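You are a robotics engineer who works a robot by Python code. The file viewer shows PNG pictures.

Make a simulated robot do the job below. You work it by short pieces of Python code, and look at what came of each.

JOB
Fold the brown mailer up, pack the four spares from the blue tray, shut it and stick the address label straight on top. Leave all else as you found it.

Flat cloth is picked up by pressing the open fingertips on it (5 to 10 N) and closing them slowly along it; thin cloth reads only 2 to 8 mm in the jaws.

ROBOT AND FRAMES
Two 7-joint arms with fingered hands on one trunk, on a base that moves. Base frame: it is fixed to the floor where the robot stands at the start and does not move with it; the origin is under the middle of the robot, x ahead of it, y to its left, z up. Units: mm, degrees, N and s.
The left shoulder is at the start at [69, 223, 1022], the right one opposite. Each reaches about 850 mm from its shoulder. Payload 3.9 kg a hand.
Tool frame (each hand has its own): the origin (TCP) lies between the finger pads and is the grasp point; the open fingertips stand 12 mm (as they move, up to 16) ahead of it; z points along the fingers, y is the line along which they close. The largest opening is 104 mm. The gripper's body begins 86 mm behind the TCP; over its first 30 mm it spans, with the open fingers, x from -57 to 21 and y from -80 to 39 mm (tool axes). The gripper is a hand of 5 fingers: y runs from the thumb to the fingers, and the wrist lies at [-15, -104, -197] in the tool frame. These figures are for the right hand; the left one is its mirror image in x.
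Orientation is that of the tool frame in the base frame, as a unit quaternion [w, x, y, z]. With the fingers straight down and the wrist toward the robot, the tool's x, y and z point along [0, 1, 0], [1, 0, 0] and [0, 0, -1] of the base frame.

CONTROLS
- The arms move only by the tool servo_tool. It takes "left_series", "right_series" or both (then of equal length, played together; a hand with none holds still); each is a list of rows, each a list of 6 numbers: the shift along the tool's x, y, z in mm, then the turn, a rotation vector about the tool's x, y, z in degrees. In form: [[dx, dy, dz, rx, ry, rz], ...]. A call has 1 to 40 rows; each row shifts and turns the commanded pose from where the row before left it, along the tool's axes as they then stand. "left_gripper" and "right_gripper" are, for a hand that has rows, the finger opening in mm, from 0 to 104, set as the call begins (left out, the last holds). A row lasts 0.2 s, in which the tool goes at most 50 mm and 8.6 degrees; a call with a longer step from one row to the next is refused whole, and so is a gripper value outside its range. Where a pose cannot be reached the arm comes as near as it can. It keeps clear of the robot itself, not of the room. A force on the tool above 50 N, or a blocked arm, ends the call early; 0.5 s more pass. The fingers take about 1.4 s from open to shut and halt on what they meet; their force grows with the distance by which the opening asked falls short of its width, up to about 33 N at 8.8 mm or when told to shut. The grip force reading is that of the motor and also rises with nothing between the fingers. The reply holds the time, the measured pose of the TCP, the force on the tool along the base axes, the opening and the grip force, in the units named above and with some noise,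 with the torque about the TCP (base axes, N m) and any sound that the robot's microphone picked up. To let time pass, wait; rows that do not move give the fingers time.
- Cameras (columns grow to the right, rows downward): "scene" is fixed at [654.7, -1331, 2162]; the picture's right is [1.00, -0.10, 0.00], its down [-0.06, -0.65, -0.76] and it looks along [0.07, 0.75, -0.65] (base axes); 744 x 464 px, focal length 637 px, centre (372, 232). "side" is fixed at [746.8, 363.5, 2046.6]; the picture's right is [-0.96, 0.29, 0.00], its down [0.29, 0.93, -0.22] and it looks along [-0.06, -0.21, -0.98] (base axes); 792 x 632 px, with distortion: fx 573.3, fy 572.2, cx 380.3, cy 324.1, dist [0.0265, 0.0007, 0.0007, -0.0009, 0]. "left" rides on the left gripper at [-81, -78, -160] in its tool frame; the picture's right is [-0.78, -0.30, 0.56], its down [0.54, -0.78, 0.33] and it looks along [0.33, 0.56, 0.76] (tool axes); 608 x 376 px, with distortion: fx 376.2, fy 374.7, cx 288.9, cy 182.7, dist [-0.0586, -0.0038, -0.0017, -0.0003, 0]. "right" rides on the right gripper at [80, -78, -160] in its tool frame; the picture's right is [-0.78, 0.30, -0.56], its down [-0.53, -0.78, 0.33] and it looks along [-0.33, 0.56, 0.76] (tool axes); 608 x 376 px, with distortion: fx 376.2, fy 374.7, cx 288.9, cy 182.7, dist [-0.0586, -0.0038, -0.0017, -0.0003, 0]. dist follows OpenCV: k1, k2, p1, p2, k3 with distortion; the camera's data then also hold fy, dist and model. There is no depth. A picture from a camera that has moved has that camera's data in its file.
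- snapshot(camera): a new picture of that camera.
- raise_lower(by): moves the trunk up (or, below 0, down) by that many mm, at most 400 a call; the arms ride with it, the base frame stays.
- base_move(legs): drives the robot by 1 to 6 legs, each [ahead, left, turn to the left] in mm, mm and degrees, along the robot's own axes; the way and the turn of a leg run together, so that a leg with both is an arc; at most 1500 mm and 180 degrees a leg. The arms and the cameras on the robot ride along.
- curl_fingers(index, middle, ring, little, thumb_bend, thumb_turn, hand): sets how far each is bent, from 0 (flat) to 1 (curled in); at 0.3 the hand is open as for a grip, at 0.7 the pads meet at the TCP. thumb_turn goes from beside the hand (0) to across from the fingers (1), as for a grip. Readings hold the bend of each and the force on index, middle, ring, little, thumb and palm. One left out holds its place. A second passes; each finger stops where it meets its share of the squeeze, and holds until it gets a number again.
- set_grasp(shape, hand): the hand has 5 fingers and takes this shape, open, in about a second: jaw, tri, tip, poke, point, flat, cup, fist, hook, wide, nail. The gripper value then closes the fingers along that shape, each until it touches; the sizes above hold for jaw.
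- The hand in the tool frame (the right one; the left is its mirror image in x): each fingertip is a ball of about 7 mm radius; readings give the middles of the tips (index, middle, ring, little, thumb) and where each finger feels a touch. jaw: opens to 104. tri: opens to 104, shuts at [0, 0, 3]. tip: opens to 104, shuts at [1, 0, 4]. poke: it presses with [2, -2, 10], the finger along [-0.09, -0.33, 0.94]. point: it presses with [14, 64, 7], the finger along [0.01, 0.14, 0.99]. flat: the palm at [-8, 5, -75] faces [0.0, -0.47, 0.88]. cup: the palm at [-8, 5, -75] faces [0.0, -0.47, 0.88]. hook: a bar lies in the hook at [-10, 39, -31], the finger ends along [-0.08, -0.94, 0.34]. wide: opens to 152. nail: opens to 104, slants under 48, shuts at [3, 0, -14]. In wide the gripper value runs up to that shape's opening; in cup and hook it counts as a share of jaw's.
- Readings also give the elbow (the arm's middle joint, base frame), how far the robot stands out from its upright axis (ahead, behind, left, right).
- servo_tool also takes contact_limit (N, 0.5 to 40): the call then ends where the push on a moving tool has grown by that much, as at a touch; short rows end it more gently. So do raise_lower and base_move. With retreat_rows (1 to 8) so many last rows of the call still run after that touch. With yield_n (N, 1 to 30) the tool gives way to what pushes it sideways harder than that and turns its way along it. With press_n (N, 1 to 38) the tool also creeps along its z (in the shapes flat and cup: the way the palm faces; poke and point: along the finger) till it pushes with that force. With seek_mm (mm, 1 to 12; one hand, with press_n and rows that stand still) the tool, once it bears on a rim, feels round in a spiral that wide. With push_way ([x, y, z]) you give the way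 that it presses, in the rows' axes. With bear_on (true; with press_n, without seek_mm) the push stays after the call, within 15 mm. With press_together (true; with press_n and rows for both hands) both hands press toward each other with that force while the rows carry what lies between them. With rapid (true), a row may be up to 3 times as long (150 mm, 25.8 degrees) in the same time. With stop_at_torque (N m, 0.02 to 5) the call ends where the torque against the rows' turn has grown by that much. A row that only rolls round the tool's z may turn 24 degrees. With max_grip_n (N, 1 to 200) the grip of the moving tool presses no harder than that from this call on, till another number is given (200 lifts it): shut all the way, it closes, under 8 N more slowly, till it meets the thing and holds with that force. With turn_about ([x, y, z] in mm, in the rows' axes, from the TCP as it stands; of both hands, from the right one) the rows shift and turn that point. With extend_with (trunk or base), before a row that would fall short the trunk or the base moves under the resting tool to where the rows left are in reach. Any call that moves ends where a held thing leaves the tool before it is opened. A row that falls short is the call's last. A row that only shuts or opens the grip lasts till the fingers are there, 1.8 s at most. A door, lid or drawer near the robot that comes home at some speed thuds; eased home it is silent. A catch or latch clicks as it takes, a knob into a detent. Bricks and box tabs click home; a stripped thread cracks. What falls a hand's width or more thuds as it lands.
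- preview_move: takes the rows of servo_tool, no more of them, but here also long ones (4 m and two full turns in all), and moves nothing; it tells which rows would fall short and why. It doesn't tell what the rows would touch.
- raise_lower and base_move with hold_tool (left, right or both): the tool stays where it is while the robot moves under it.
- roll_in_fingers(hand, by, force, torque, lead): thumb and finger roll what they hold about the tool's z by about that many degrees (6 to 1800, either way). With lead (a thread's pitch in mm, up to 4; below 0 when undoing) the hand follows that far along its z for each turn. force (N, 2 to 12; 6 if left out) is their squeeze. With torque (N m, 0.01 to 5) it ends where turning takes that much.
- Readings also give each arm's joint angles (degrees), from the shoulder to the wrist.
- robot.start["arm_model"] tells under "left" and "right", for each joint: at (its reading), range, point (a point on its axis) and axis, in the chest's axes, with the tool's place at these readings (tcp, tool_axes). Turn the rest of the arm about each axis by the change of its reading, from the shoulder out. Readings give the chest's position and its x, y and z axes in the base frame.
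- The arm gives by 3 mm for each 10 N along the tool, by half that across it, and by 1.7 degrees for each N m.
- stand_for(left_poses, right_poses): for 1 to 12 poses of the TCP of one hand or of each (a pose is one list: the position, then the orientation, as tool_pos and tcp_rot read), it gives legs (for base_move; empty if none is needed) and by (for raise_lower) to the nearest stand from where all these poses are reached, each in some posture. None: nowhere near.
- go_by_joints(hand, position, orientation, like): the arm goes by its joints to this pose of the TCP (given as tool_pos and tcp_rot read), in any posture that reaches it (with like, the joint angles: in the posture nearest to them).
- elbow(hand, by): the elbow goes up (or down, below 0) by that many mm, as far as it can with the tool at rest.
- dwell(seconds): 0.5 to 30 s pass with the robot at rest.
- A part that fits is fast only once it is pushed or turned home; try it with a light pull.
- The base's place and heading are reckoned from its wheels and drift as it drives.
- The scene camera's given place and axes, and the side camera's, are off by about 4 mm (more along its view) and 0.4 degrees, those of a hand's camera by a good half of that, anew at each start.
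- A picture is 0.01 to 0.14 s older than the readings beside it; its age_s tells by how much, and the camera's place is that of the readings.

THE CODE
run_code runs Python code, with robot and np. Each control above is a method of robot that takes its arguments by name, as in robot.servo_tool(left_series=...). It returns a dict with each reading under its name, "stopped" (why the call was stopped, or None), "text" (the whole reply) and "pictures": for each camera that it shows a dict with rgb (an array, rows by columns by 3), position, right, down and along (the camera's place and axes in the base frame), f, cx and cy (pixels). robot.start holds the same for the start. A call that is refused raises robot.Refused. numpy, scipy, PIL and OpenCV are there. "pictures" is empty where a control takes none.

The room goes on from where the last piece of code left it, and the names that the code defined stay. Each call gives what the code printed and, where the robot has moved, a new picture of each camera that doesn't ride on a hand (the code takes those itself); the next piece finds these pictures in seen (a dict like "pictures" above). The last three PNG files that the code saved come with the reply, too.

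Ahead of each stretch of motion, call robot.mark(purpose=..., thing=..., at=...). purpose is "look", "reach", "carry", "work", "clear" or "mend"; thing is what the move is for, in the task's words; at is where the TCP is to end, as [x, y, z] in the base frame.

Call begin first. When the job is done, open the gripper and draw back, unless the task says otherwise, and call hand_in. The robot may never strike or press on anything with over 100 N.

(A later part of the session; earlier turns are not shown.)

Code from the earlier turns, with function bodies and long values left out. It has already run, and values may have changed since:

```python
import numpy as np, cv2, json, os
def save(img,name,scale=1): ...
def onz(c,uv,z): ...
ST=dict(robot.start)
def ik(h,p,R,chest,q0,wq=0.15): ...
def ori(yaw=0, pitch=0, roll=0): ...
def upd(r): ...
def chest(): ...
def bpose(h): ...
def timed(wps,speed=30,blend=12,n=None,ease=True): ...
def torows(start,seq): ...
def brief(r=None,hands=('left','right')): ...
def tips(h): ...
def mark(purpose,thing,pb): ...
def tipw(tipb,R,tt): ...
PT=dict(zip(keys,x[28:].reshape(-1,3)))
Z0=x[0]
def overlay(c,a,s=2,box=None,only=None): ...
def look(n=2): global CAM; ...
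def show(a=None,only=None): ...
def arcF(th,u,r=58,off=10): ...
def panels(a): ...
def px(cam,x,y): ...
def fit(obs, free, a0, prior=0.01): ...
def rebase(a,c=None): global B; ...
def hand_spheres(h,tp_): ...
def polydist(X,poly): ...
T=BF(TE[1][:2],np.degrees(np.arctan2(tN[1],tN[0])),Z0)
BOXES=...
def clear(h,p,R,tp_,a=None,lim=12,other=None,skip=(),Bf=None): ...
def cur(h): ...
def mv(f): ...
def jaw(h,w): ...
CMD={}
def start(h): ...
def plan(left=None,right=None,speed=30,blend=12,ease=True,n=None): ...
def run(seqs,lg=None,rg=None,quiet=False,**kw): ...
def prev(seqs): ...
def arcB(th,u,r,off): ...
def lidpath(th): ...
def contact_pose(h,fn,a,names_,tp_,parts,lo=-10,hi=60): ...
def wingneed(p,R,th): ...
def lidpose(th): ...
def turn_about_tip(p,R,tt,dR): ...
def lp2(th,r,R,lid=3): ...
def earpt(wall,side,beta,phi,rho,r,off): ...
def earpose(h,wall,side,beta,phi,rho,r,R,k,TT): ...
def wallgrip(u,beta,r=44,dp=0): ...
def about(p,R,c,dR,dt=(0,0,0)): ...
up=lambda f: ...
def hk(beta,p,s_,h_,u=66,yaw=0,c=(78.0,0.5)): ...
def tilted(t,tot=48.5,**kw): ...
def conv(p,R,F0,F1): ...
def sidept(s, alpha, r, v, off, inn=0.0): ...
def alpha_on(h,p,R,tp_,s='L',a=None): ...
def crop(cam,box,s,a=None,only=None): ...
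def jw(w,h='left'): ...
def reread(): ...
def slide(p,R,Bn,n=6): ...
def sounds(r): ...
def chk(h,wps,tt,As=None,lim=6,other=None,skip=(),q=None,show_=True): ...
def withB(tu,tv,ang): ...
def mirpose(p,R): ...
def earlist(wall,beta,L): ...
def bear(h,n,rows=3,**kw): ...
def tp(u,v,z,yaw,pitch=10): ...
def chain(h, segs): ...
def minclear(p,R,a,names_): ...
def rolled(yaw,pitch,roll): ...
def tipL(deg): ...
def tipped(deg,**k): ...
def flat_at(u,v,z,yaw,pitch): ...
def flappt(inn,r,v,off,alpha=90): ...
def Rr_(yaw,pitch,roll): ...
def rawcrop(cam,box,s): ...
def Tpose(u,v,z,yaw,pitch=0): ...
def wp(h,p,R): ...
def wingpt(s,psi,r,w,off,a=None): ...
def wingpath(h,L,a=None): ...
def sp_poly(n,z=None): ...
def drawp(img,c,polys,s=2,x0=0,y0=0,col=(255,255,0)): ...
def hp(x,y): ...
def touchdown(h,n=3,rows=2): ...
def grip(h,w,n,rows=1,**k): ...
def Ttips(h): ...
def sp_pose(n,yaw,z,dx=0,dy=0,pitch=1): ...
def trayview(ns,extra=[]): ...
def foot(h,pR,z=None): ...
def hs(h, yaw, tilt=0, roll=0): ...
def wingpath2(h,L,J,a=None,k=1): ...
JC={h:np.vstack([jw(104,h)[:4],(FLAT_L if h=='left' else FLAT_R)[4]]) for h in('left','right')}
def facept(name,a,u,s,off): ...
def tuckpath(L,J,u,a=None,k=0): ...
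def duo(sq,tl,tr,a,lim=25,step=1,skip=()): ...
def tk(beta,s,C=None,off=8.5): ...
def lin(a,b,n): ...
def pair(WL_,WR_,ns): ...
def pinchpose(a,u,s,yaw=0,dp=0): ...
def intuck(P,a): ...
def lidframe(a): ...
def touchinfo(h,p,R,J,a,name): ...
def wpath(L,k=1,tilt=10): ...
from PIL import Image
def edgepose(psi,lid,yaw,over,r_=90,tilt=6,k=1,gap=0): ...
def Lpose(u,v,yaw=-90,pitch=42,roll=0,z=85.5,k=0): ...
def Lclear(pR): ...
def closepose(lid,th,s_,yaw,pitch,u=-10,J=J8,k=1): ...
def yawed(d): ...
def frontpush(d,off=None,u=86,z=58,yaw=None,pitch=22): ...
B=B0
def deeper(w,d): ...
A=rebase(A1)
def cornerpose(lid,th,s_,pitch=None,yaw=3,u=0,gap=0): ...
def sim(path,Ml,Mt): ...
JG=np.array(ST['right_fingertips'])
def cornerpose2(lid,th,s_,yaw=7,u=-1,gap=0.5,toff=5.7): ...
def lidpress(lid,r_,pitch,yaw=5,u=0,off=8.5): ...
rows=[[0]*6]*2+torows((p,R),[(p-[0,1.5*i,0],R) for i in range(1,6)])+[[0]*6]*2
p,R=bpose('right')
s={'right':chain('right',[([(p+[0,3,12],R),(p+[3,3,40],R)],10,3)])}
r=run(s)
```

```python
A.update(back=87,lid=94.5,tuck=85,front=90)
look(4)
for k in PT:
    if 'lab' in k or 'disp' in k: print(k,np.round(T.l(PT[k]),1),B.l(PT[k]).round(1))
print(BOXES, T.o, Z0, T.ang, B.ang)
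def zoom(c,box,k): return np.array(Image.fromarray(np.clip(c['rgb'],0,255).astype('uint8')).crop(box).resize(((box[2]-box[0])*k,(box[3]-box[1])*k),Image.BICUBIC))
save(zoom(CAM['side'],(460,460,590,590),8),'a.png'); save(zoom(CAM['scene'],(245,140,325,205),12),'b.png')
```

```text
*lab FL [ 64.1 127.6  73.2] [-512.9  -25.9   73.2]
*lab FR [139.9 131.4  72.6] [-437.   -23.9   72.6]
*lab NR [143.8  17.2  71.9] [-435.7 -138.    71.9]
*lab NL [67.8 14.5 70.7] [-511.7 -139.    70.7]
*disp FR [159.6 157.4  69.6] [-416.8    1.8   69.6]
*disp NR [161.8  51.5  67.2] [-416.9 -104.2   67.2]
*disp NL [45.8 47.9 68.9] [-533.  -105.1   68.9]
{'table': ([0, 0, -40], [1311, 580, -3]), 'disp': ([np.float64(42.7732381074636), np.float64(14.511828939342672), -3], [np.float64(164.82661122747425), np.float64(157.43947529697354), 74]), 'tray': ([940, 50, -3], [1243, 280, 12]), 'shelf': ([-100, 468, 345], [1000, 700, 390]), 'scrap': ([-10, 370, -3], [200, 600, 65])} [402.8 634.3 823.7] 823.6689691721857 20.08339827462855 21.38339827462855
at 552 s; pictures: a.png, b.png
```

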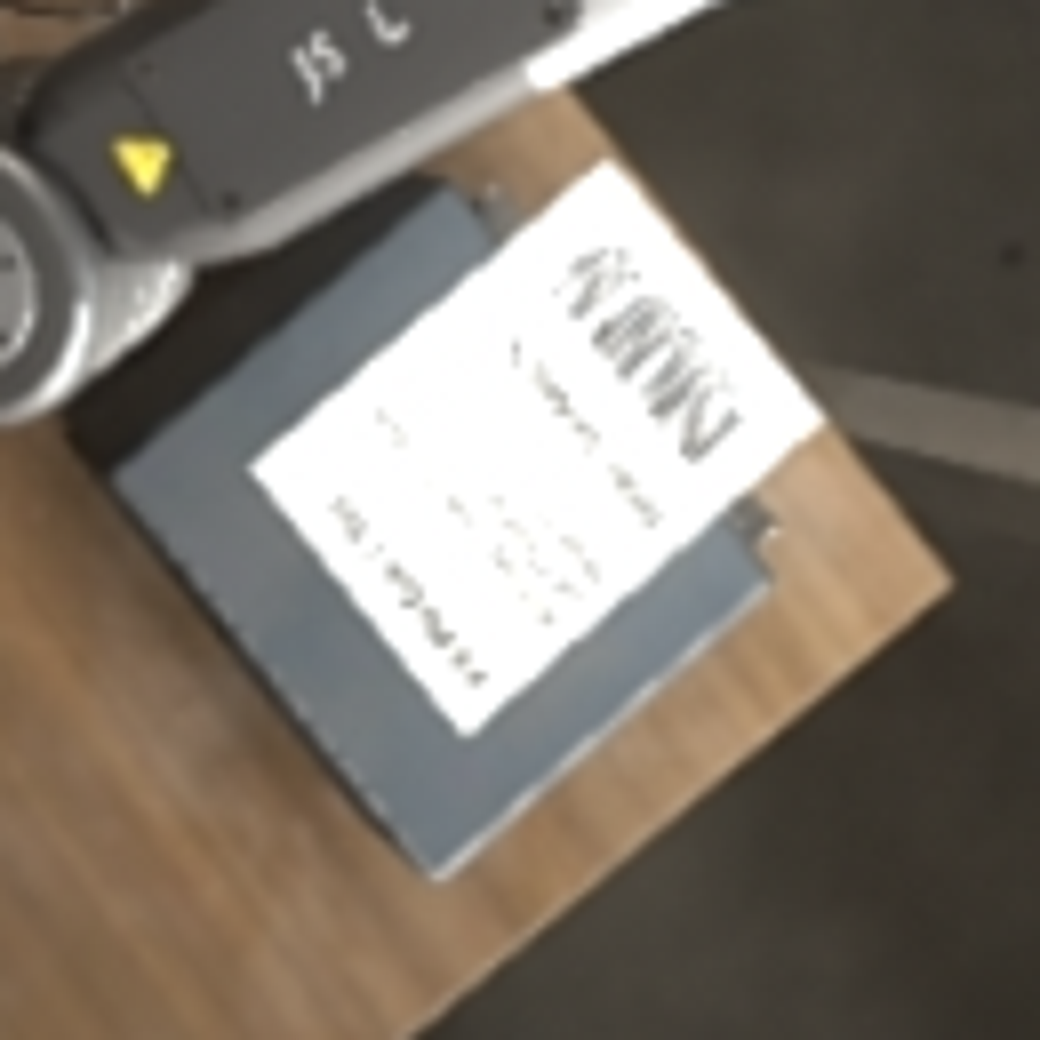

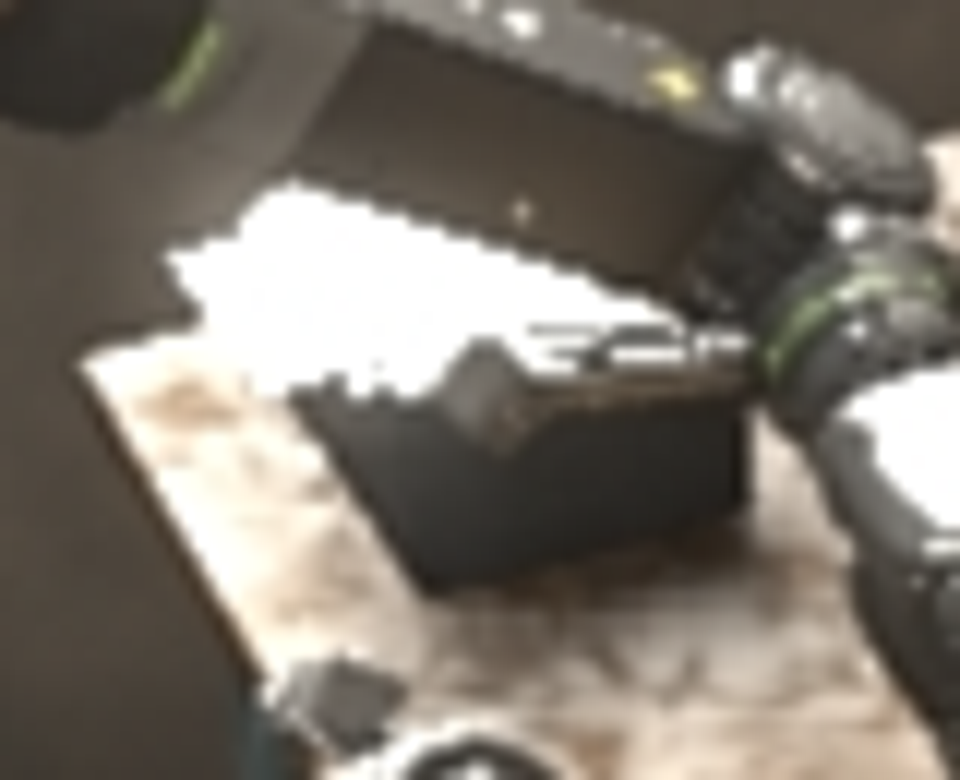

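```python
c=CAM['side']; f=lambda x,y,z:T.l(onz(c,np.array([[460+(x+0.5)/8-0.5,460+(y+0.5)/8-0.5]]),Z0+z))[0].round(1)
for n,xy,z in [('NR',(608,159),72),('NL',(824,416),72),('FL',(465,738),72),('FR',(247,467),72),('barR',(497,190),69),('barL',(778,533),69),('dNL',(772,580),69),('dFL',(437,882),69),('dFR',(108,482),69)]: print(n,f(*xy,z))
BOXES['disp']=([43,42,-3],[165,158,72]); J30=jw(30,'left'); J0L=jw(0,'left'); print(J30,J0L)
for pitch in(90,80,70,60):
    print('pitch',pitch); q=chk('left',[Tpose(200,-60,150,-30,60),Tpose(106,-35,72,2,pitch),Tpose(106,25,72,2,pitch)],J30,None,lim=15)
A3={**A}
for pitch,z in((70,125),(60,115),(50,110),(40,105)):
    print('box pitch',pitch); chk('left',[(np.array([10,-36.,z]),ori(0,pitch))],J0L,A3,lim=15,q=q)
```

```text
NR [144.4  16.   72. ]
NL [68.6 12.9 72. ]
FL [ 64.1 127.9  72. ]
FR [141.3 130.9  72. ]
barR [154.2  41.7  69. ]
barL [54.3 38.5 69. ]
dNL [47.1 46.6 69. ]
dFL [ 42.9 153.2  69. ]
dFR [157.8 159.5  69. ]
[[ -5.9  21.8   3.7]
 [ 11.3  24.5   4.4]
 [ 27.   21.1   0.7]
 [ 42.7  21.9 -11.7]
 [ -0.1 -20.4   2.3]] [[ -6.   7.   4.]
 [ 11.   7.   4.]
 [ 27.   8.   0.]
 [ 42.  10. -12.]
 [ -0.  -8.   3.]]
pitch 90
0 [-381 -217  150] q [  49   98 -100  102   48   65   22] err 0 0 elb [-486 -586  395] {}
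1 [-475 -189   72] q [  0  63 -51  69  68  92   4] err 0 0 elb [-448 -552  219] {}
2 [-473 -129   72] q [  3  53 -36  62  55  80   9] err 0 0 elb [-421 -536  177] {'thumb_tip/disp': 7}
pitch 80
0 [-381 -217  150] q [  49   98 -100  102   48   65   22] err 0 0 elb [-486 -586  395] {}
1 [-475 -189   72] q [  8  73 -69  79  78  88  -1] err 0 0 elb [-473 -543  271] {}
2 [-473 -129   72] q [  7  66 -53  74  70  76   1] err 0 0 elb [-458 -535  235] {'thumb_tip/disp': 10}
pitch 70
0 [-381 -217  150] q [  49   98 -100  102   48   65   22] err 0 0 elb [-486 -586  395] {}
1 [-475 -189   72] q [ 17  81 -81  88  83  81  -4] err 0 0 elb [-485 -542  314] {}
2 [-473 -129   72] q [ 15  75 -66  83  80  69  -3] err 0 0 elb [-478 -533  284] {'index_tip/disp': 13, 'thumb_tip/disp': 14, 'ring_tip/disp': 15, 'middle_tip/disp': 15}
pitch 60
0 [-381 -217  150] q [  49   98 -100  102   48   65   22] err 0 0 elb [-486 -586  395] {}
1 [-475 -189   72] q [ 25  87 -87  95  86  70  -5] err 0 0 elb [-490 -551  350] {}
2 [-473 -129   72] q [ 21  82 -73  90  85  59  -5] err 0 0 elb [-487 -537  321] {'index_tip/disp': 10, 'ring_tip/disp': 12, 'middle_tip/disp': 12}
box pitch 70
0 [ 10 -36 125] q [ 21  18 -66 103  99  59 -86] err 0 0 elb [-262 -418   87] {}
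box pitch 60
0 [ 10 -36 115] q [ 25  19 -68 108 116  63 -96] err 0 0 elb [-272 -400   97] {'thumb/front': 14}
box pitch 50
0 [ 10 -36 110] q [  30   20  -70  112  133   69 -104] err 0 0 elb [-278 -378  111] {}
box pitch 40
0 [ 10 -36 105] q [  34   19  -68  114  148   74 -111] err 0 0 elb [-276 -359  121] {'thumb_tip/lid': 14}
at 552 s; pictures: none, as the robot has not moved
```

```python
J36=jw(36,'left'); CMD.pop('left',None); CMD.pop('right',None)
pl,Rl=bpose('left'); p,R=bpose('right')
LP=Tpose(106.5,-32,72,2,82)
WL=[(pl+[-3,0,32],Rl),Tpose(400,100,150,-65,48),Tpose(230,-45,150,-25,62),Tpose(125,-60,88,-2,78),LP]
RW=tipw([100,45,140],ori(58,35),JC['right'][1])
WR=[(p+[25,10,25],ori(15,24)),RW]
sL=chain('left',[(WL,36,25)]); n=len(sL); print(n)
sR=timed([start('right')]+WR,30,20,n=min(n,20)); sR+=[sR[-1]]*(n-len(sR))
q=np.array(ST['left_joint angles'],float)
for i in range(0,n,2):
    q,ep,er,pts=ik('left',B.w(sL[i][0]),B.R@sL[i][1],chest(),q)
    print(i,T.l(B.w(sL[i][0])).round(),'elb',T.l(pts[3]).round(),'wr',T.l(pts[5]).round(),clear('left',*sL[i],J36,A,lim=30,other=('right',*sR[i],JG)))
prev({'left':sL,'right':sR}); chk('right',[RW],JC['right'],A,lim=30)
```

```text
18
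0 [434. 139.  80.] elb [ 218. -129.  280.] wr [222. 146. 152.] {'index_tip/sideL': 8, 'index_tip/spineL': 8, 'middle_tip/sideL': 9, 'middle_tip/spineL': 9, 'ring_tip/sideL': 10, 'ring_tip/spineL': 10}
2 [422. 127. 117.] elb [ 172. -179.  281.] wr [209. 106. 184.] {}
4 [401. 102. 143.] elb [ 131. -251.  284.] wr [196.  33. 199.] {}
6 [357.  64. 150.] elb [ 108. -327.  299.] wr [169. -51. 191.] {}
8 [305.  19. 150.] elb [  98. -382.  343.] wr [ 144. -134.  175.] {}
10 [254. -24. 149.] elb [  98. -406.  386.] wr [ 127. -209.  157.] {}
12 [202. -49. 133.] elb [  98. -405.  379.] wr [ 116. -254.  117.] {}
14 [151. -55. 103.] elb [ 102. -403.  329.] wr [ 106. -270.   57.] {}
16 [113. -39.  77.] elb [ 123. -413.  261.] wr [ 100. -251.    6.] {}
every row is in reach
0 [137   9 109] q [ 17  24  -5 103  72 -58 -43] err 0 0 elb [ 393 -352   96] {}
at 552 s; pictures: scene, side
```

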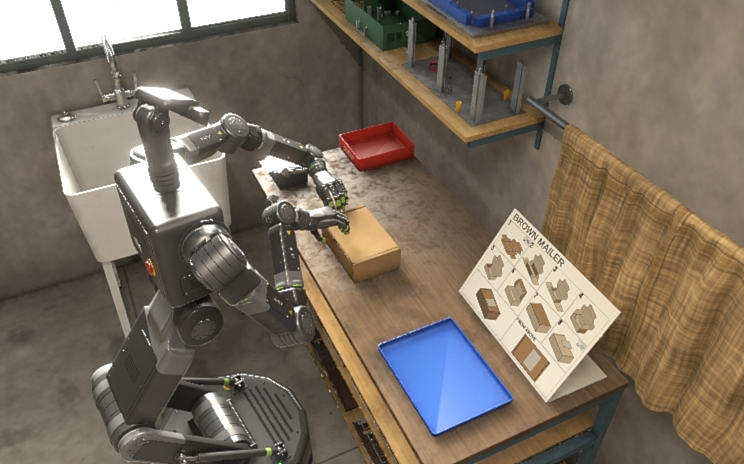

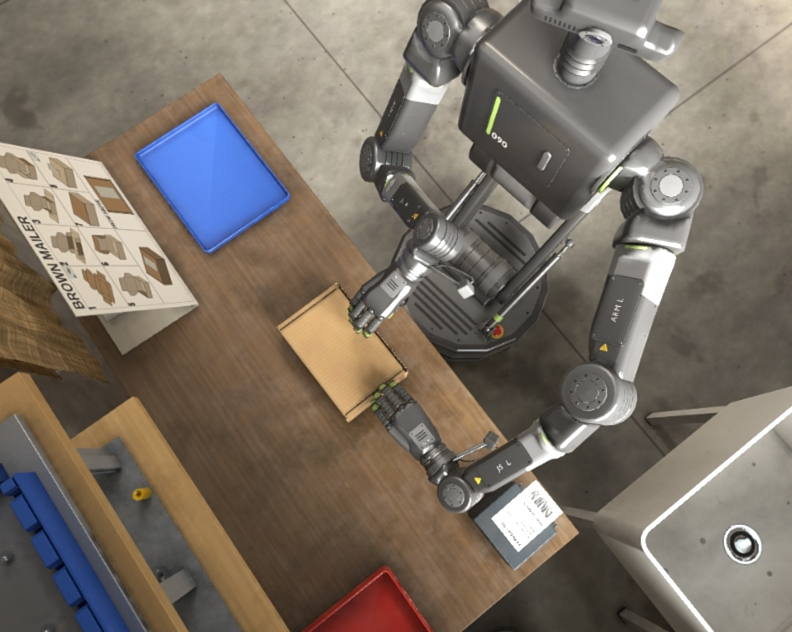

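```python
sL=chain('left',[([(pl+[0,0,20],Rl)],10,0),(WL,34,25)]); n=len(sL); print(n)
RW=tipw([100,45,150],ori(58,35),JC['right'][1]); WR=[(p+[25,10,28],ori(15,24)),RW]
sR=timed([start('right')]+WR,30,20,n=18); sR+=[sR[-1]]*(n-len(sR))
print([clear('right',*sR[i],JG,A,lim=14) for i in range(0,18,2)])
mark('reach','address label',Tpose(106.5,23,72,2,82)[0])
r=run({'left':sL,'right':sR},lg=36)
look(3)
lab=T.w(np.array([[144.4,16,72],[68.6,12.9,72],[64.1,127.9,72],[141.3,130.9,72.]]))
im=drawp(overlay(CAM['left'],None,2),CAM['left'],[lab],2,col=(255,0,0)); save(im,'c.png')
save(drawp(overlay(CAM['side'],None,6,(450,420,630,600)),CAM['side'],[lab],6,450,420,col=(255,0,0)),'a.png')
print(T.l(B.w(tips('left'))).round(1))
```

```text
22
[{}, {}, {}, {}, {}, {}, {}, {}, {}]
right off aim by [ 1.  -0.5 -2.4]
  # left joints allow a turn about the tool's z of: [160.0, -140.0]
  # right joints allow a turn about the tool's z of: [0.0, -170.0]
  # stops so far: 1, the hardest at 52 N
left p [-474.2 -186.4   72.5] F [ 0.1 -0.4  0.2] w 36.7 ff [0.0, 0.0, 0.0, 0.1, 0.0, 0.0] q [  44.   72. -117.   77.   90.  101.   -3.]
right p [137.8   8.7 116.5] F [ 0.4  0.  -0.4] w 49.8 ff [0.0, 0.1, 0.0, 0.1, 0.0, 0.0] q [ 50.  59. -67. 104. 105. -13. -40.]
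[[112.1 -24.1  95.2]
 [ 96.1 -24.6  96.9]
 [ 78.4 -28.3  98.6]
 [ 64.1 -40.9 102.3]
 [106.1 -32.6  47.3]]
at 557 s; pictures: scene, side, c.png, a.png
```

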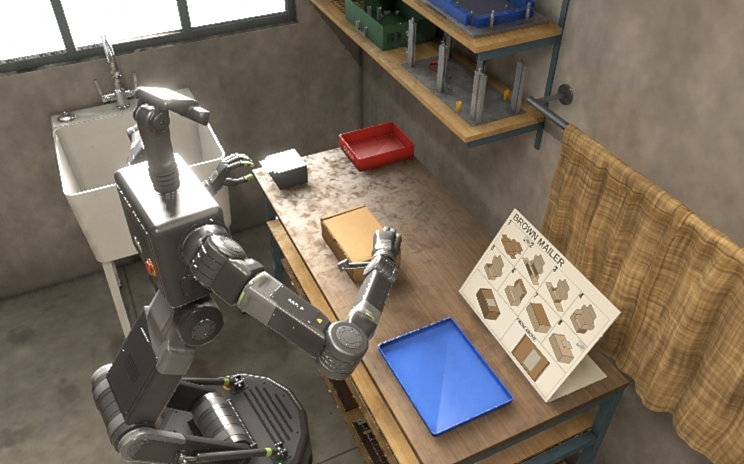

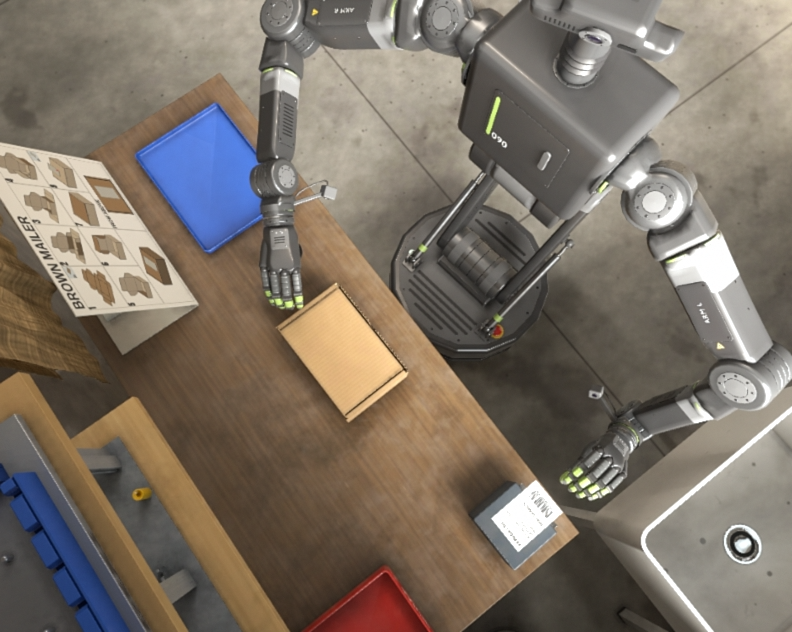

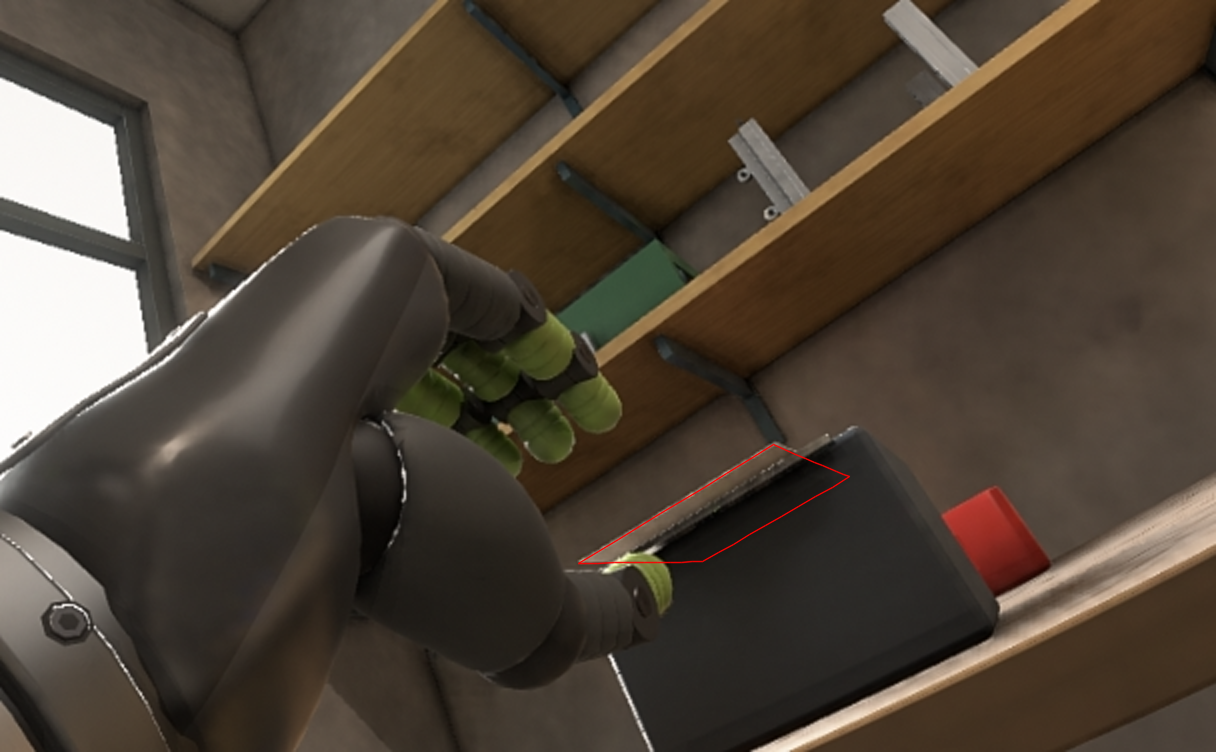

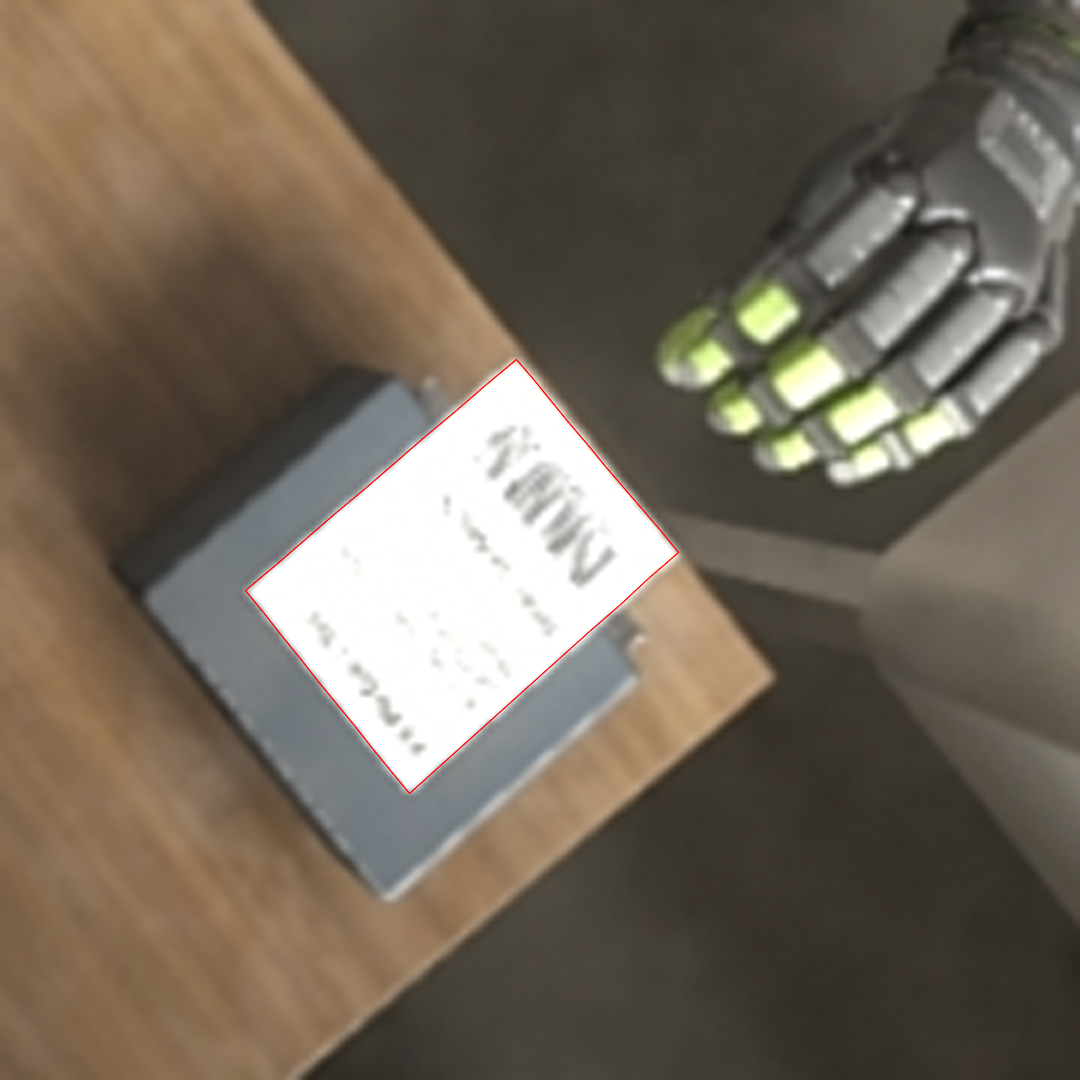

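```python
look(1)
show(A)
print(lab)
```

```text
[[467.4 504.2 895.7]
 [438.4 574.3 895.7]
 [544.9 618.  895.7]
 [574.2 546.6 895.7]]
at 557 s; pictures: a.png, b.png, c.png
```

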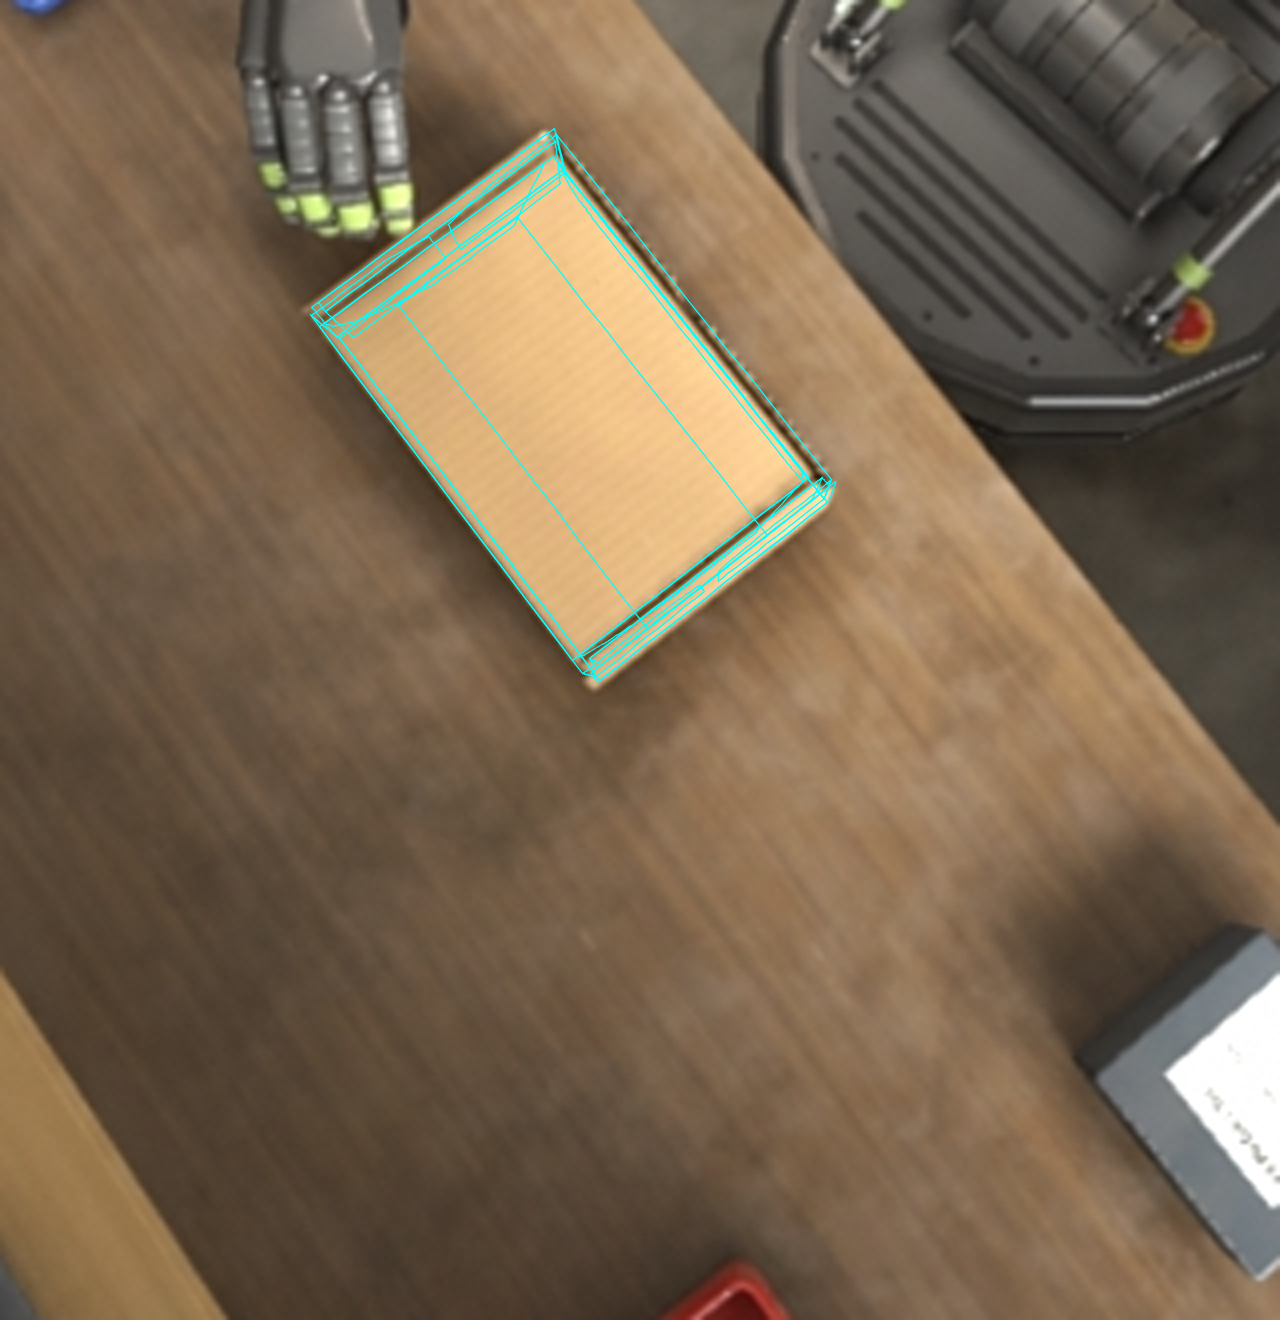

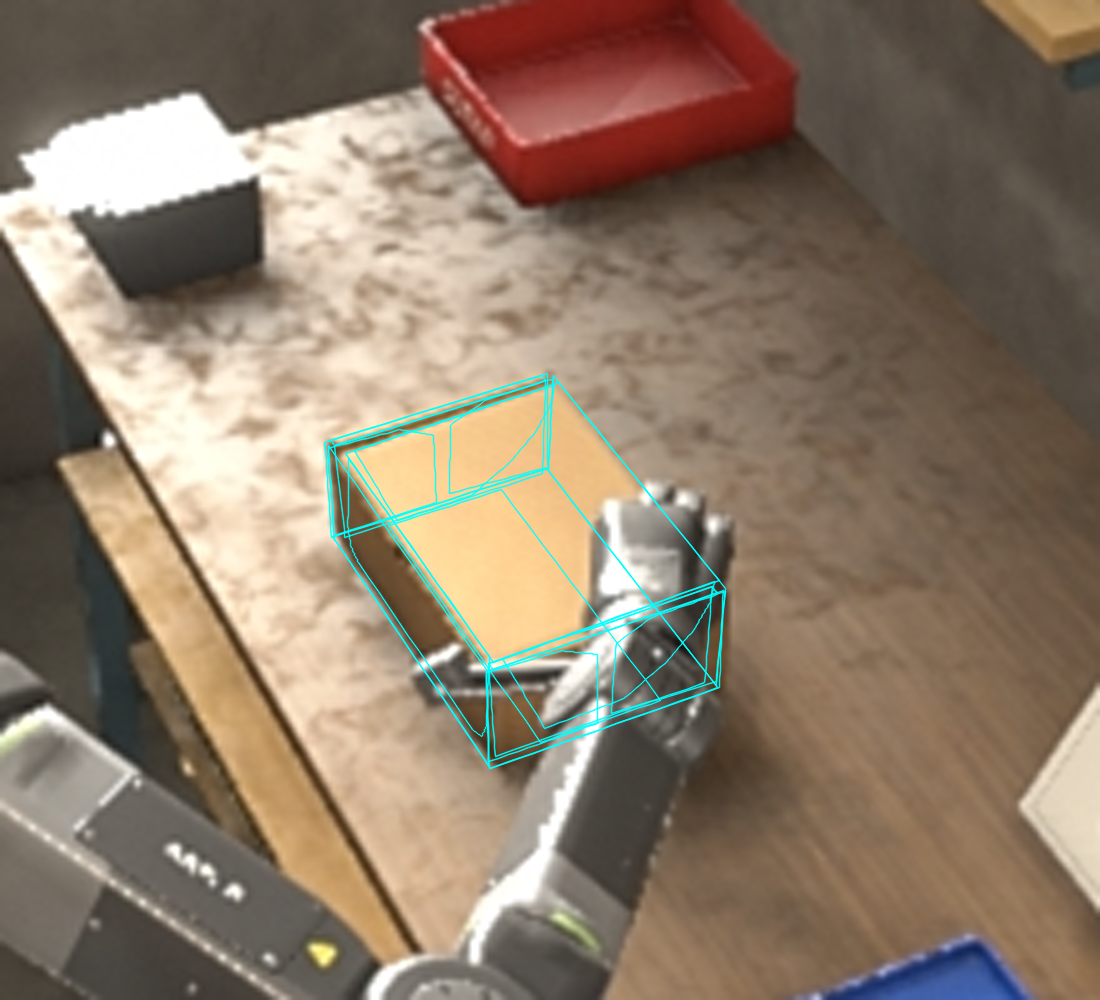

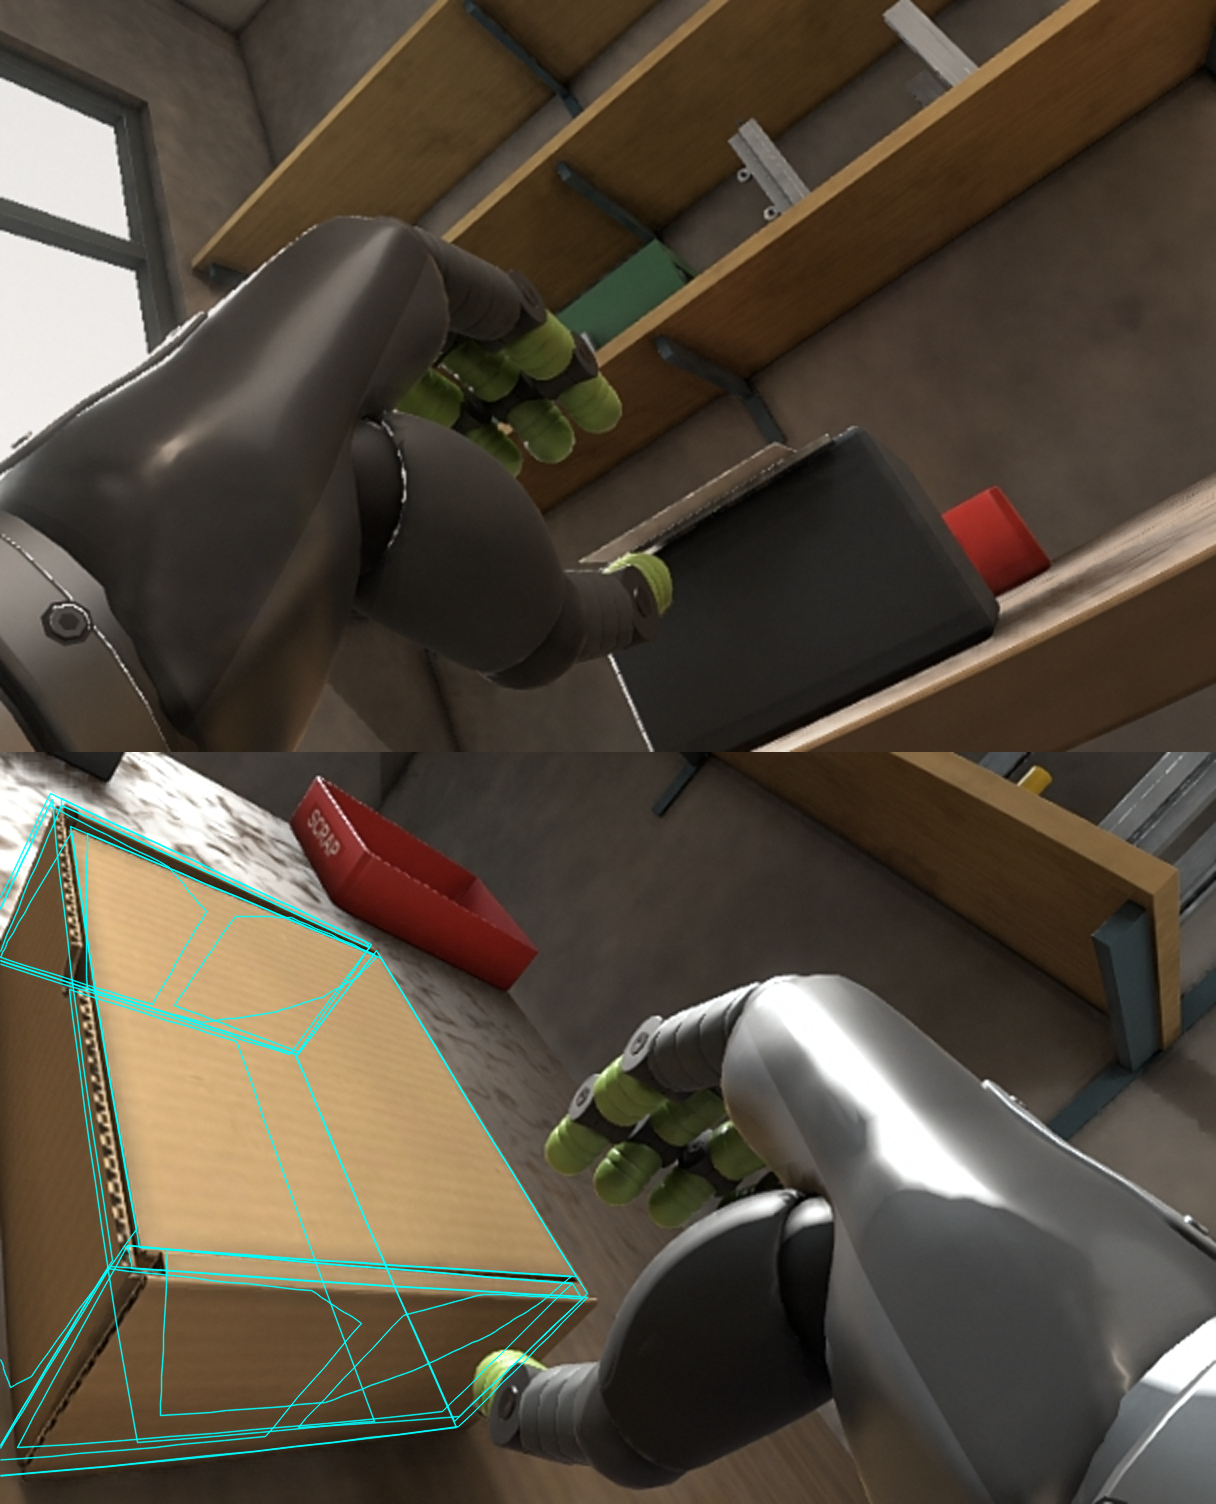

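```python
pg=Tpose(106.5,23,72,2,82)
mark('reach','address label',pg[0])
CMD.pop('left',None)
r=run(plan(left=[pg],speed=12))
look(2)
p,R=bpose('left'); print('T pos',T.l(B.w(p)))
print([T.l(B.w(p+R@np.array(t))).round(1) for t in tips('left')] if callable(tips) else tips)
im=overlay(CAM['left'],None,2,None,None)
save(im,'c.png')
```

```text
# left joints allow a turn about the tool's z of: [150.0, -120.0]
  # stops so far: 1, the hardest at 52 N
left p [-473.9 -131.4   73.2] F [-0.3  0.2 -0.4] w 36.7 ff [0.0, 0.0, 0.0, 0.0, 0.0, 0.0] q [  46.   67. -113.   73.   93.   95.   -2.]
T pos [105.4  23.   73.2]
[array([569.1, 120.2, -66.6]), array([585.1, 122.3, -67.4]), array([602.7, 123.9, -71.3]), array([617. , 126.2, -84.3]), array([576.6,  71.7, -68.1])]
at 559 s; pictures: scene, side, c.png
```

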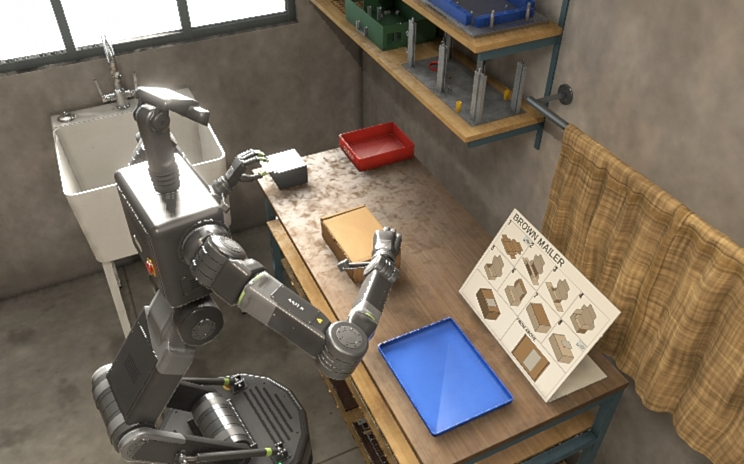

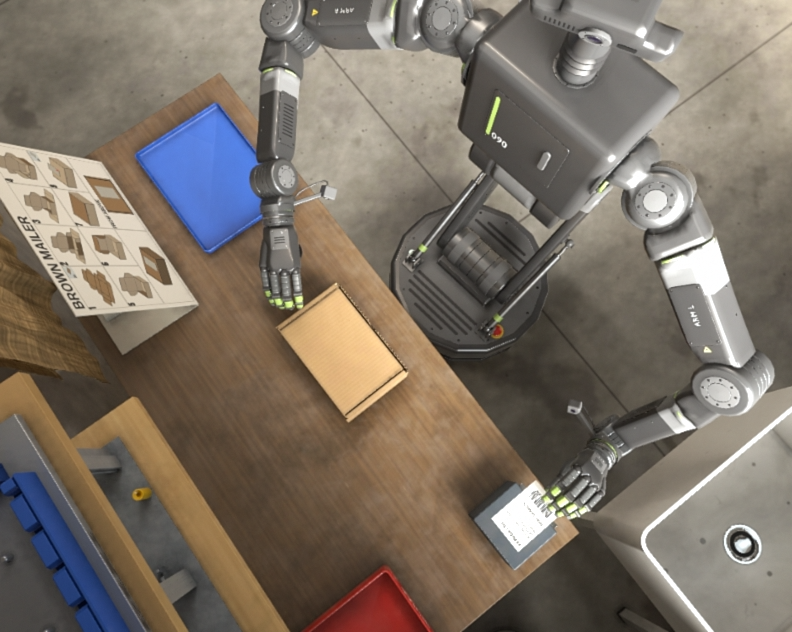

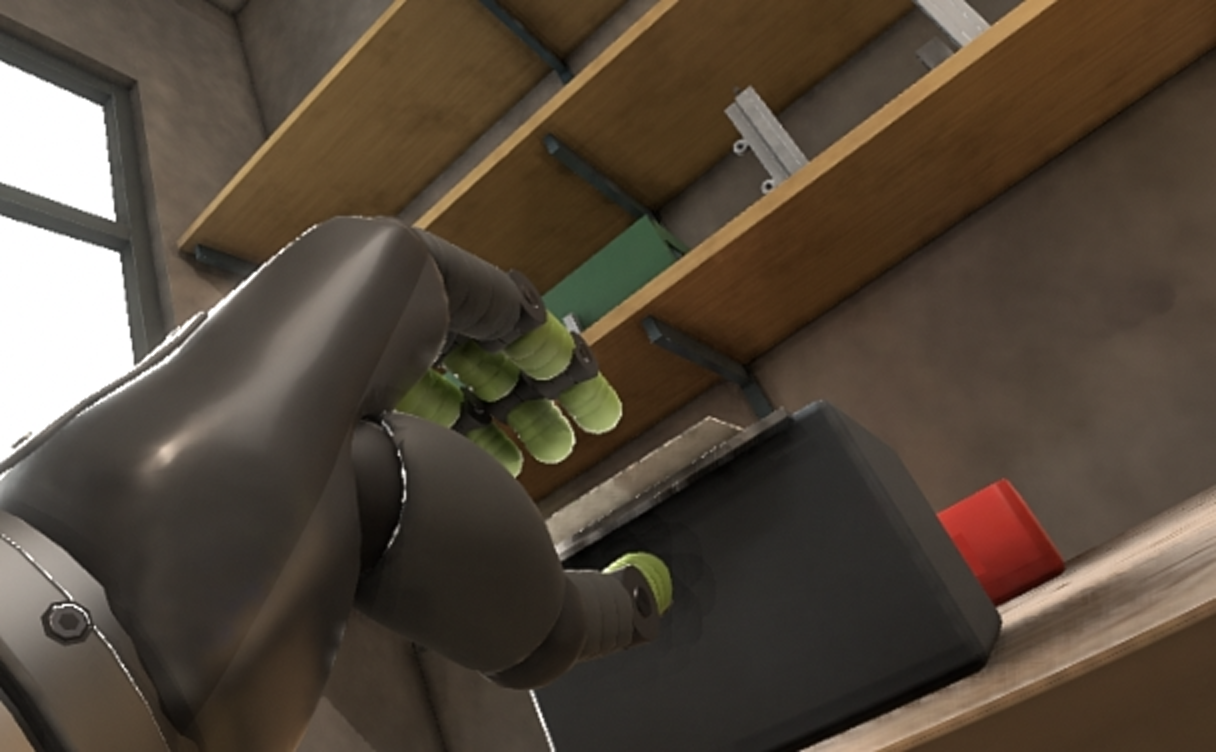

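```python
print([T.l(B.w(t)).round(1) for t in tips('left')])
print(T.l(lab[0]),T.l(lab[1]))
im=overlay(CAM['side'],None,8,(460,440,620,580),None)
im=drawp(im,CAM['side'],[lab],8,460,440,(255,0,0)) 
save(im,'a.png')
```

```text
[array([110.7,  30.9,  96. ]), array([94.6, 30.1, 97.5]), array([77. , 26.1, 98.9]), array([ 62.8,  13.3, 102.4]), array([105.5,  22.4,  48. ])]
[144.4  16.   72. ] [68.6 12.9 72. ]
at 559 s; pictures: a.png
```

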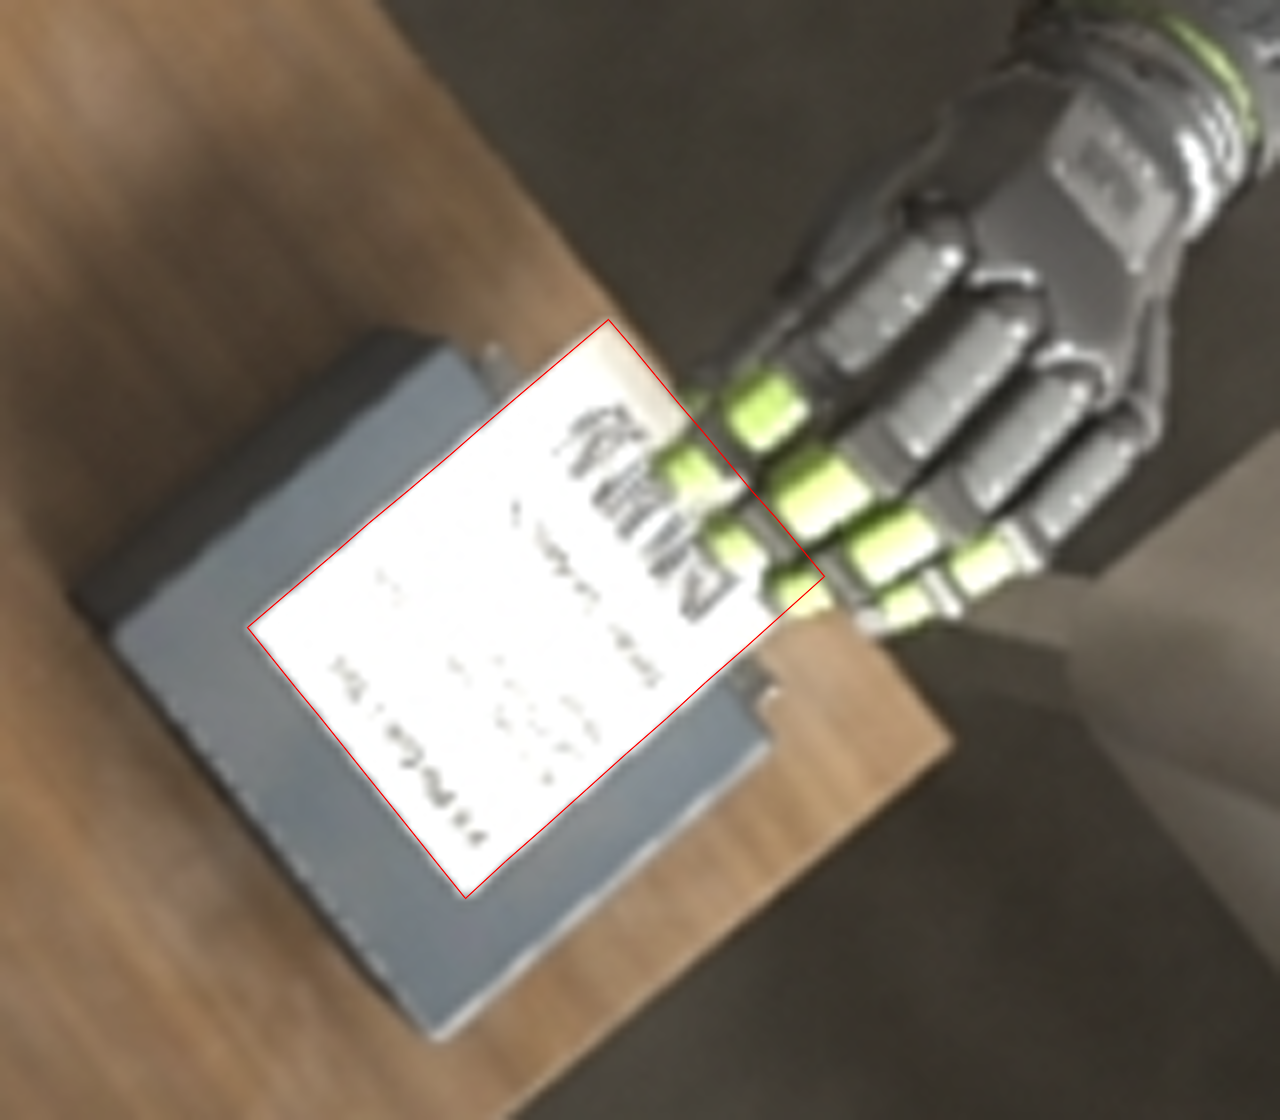

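```python
r=grip('left',0,12,rows=5); brief(r,['left'])
print([T.l(B.w(t)).round(1) for t in tips('left')])
look(2)
im=overlay(CAM['side'],None,8,(460,440,620,580),None)
im=drawp(im,CAM['side'],[lab],8,460,440,(255,0,0)); save(im,'a.png')
im=overlay(CAM['left'],None,3,(150,100,520,340),None); save(im,'c.png')
im=overlay(CAM['scene'],None,10,(220,130,330,200),None); save(im,'b.png')
```

```text
# left_mean force: [-0.05, 0.17, 0.97]
  # left_touch: [[-6.6, -0.4, 5.2], [12.0, -1.9, 4.5], [28.1, -2.1, 1.3], -, [-0.3, -1.3, 2.9]]
  # right_mean force: [0.09, -0.03, -0.04]
  # left joints allow a turn about the tool's z of: [150.0, -120.0]
  # stops so far: 1, the hardest at 52 N
left p [-473.8 -131.6   73.7] F [-0.4  0.1  2.6] w 0.1 ff [7.6, 3.2, 1.4, 0.0, 10.3, 0.1] q [  46.   67. -113.   73.   93.   95.   -2.]
[array([112.9,  27.8,  77. ]), array([93.7, 26.4, 77.4]), array([77.8, 22.1, 77.7]), array([64.1,  9. , 76.7]), array([105.3,  25.6,  65.9])]
at 562 s; pictures: scene, side, a.png, c.png, b.png
```

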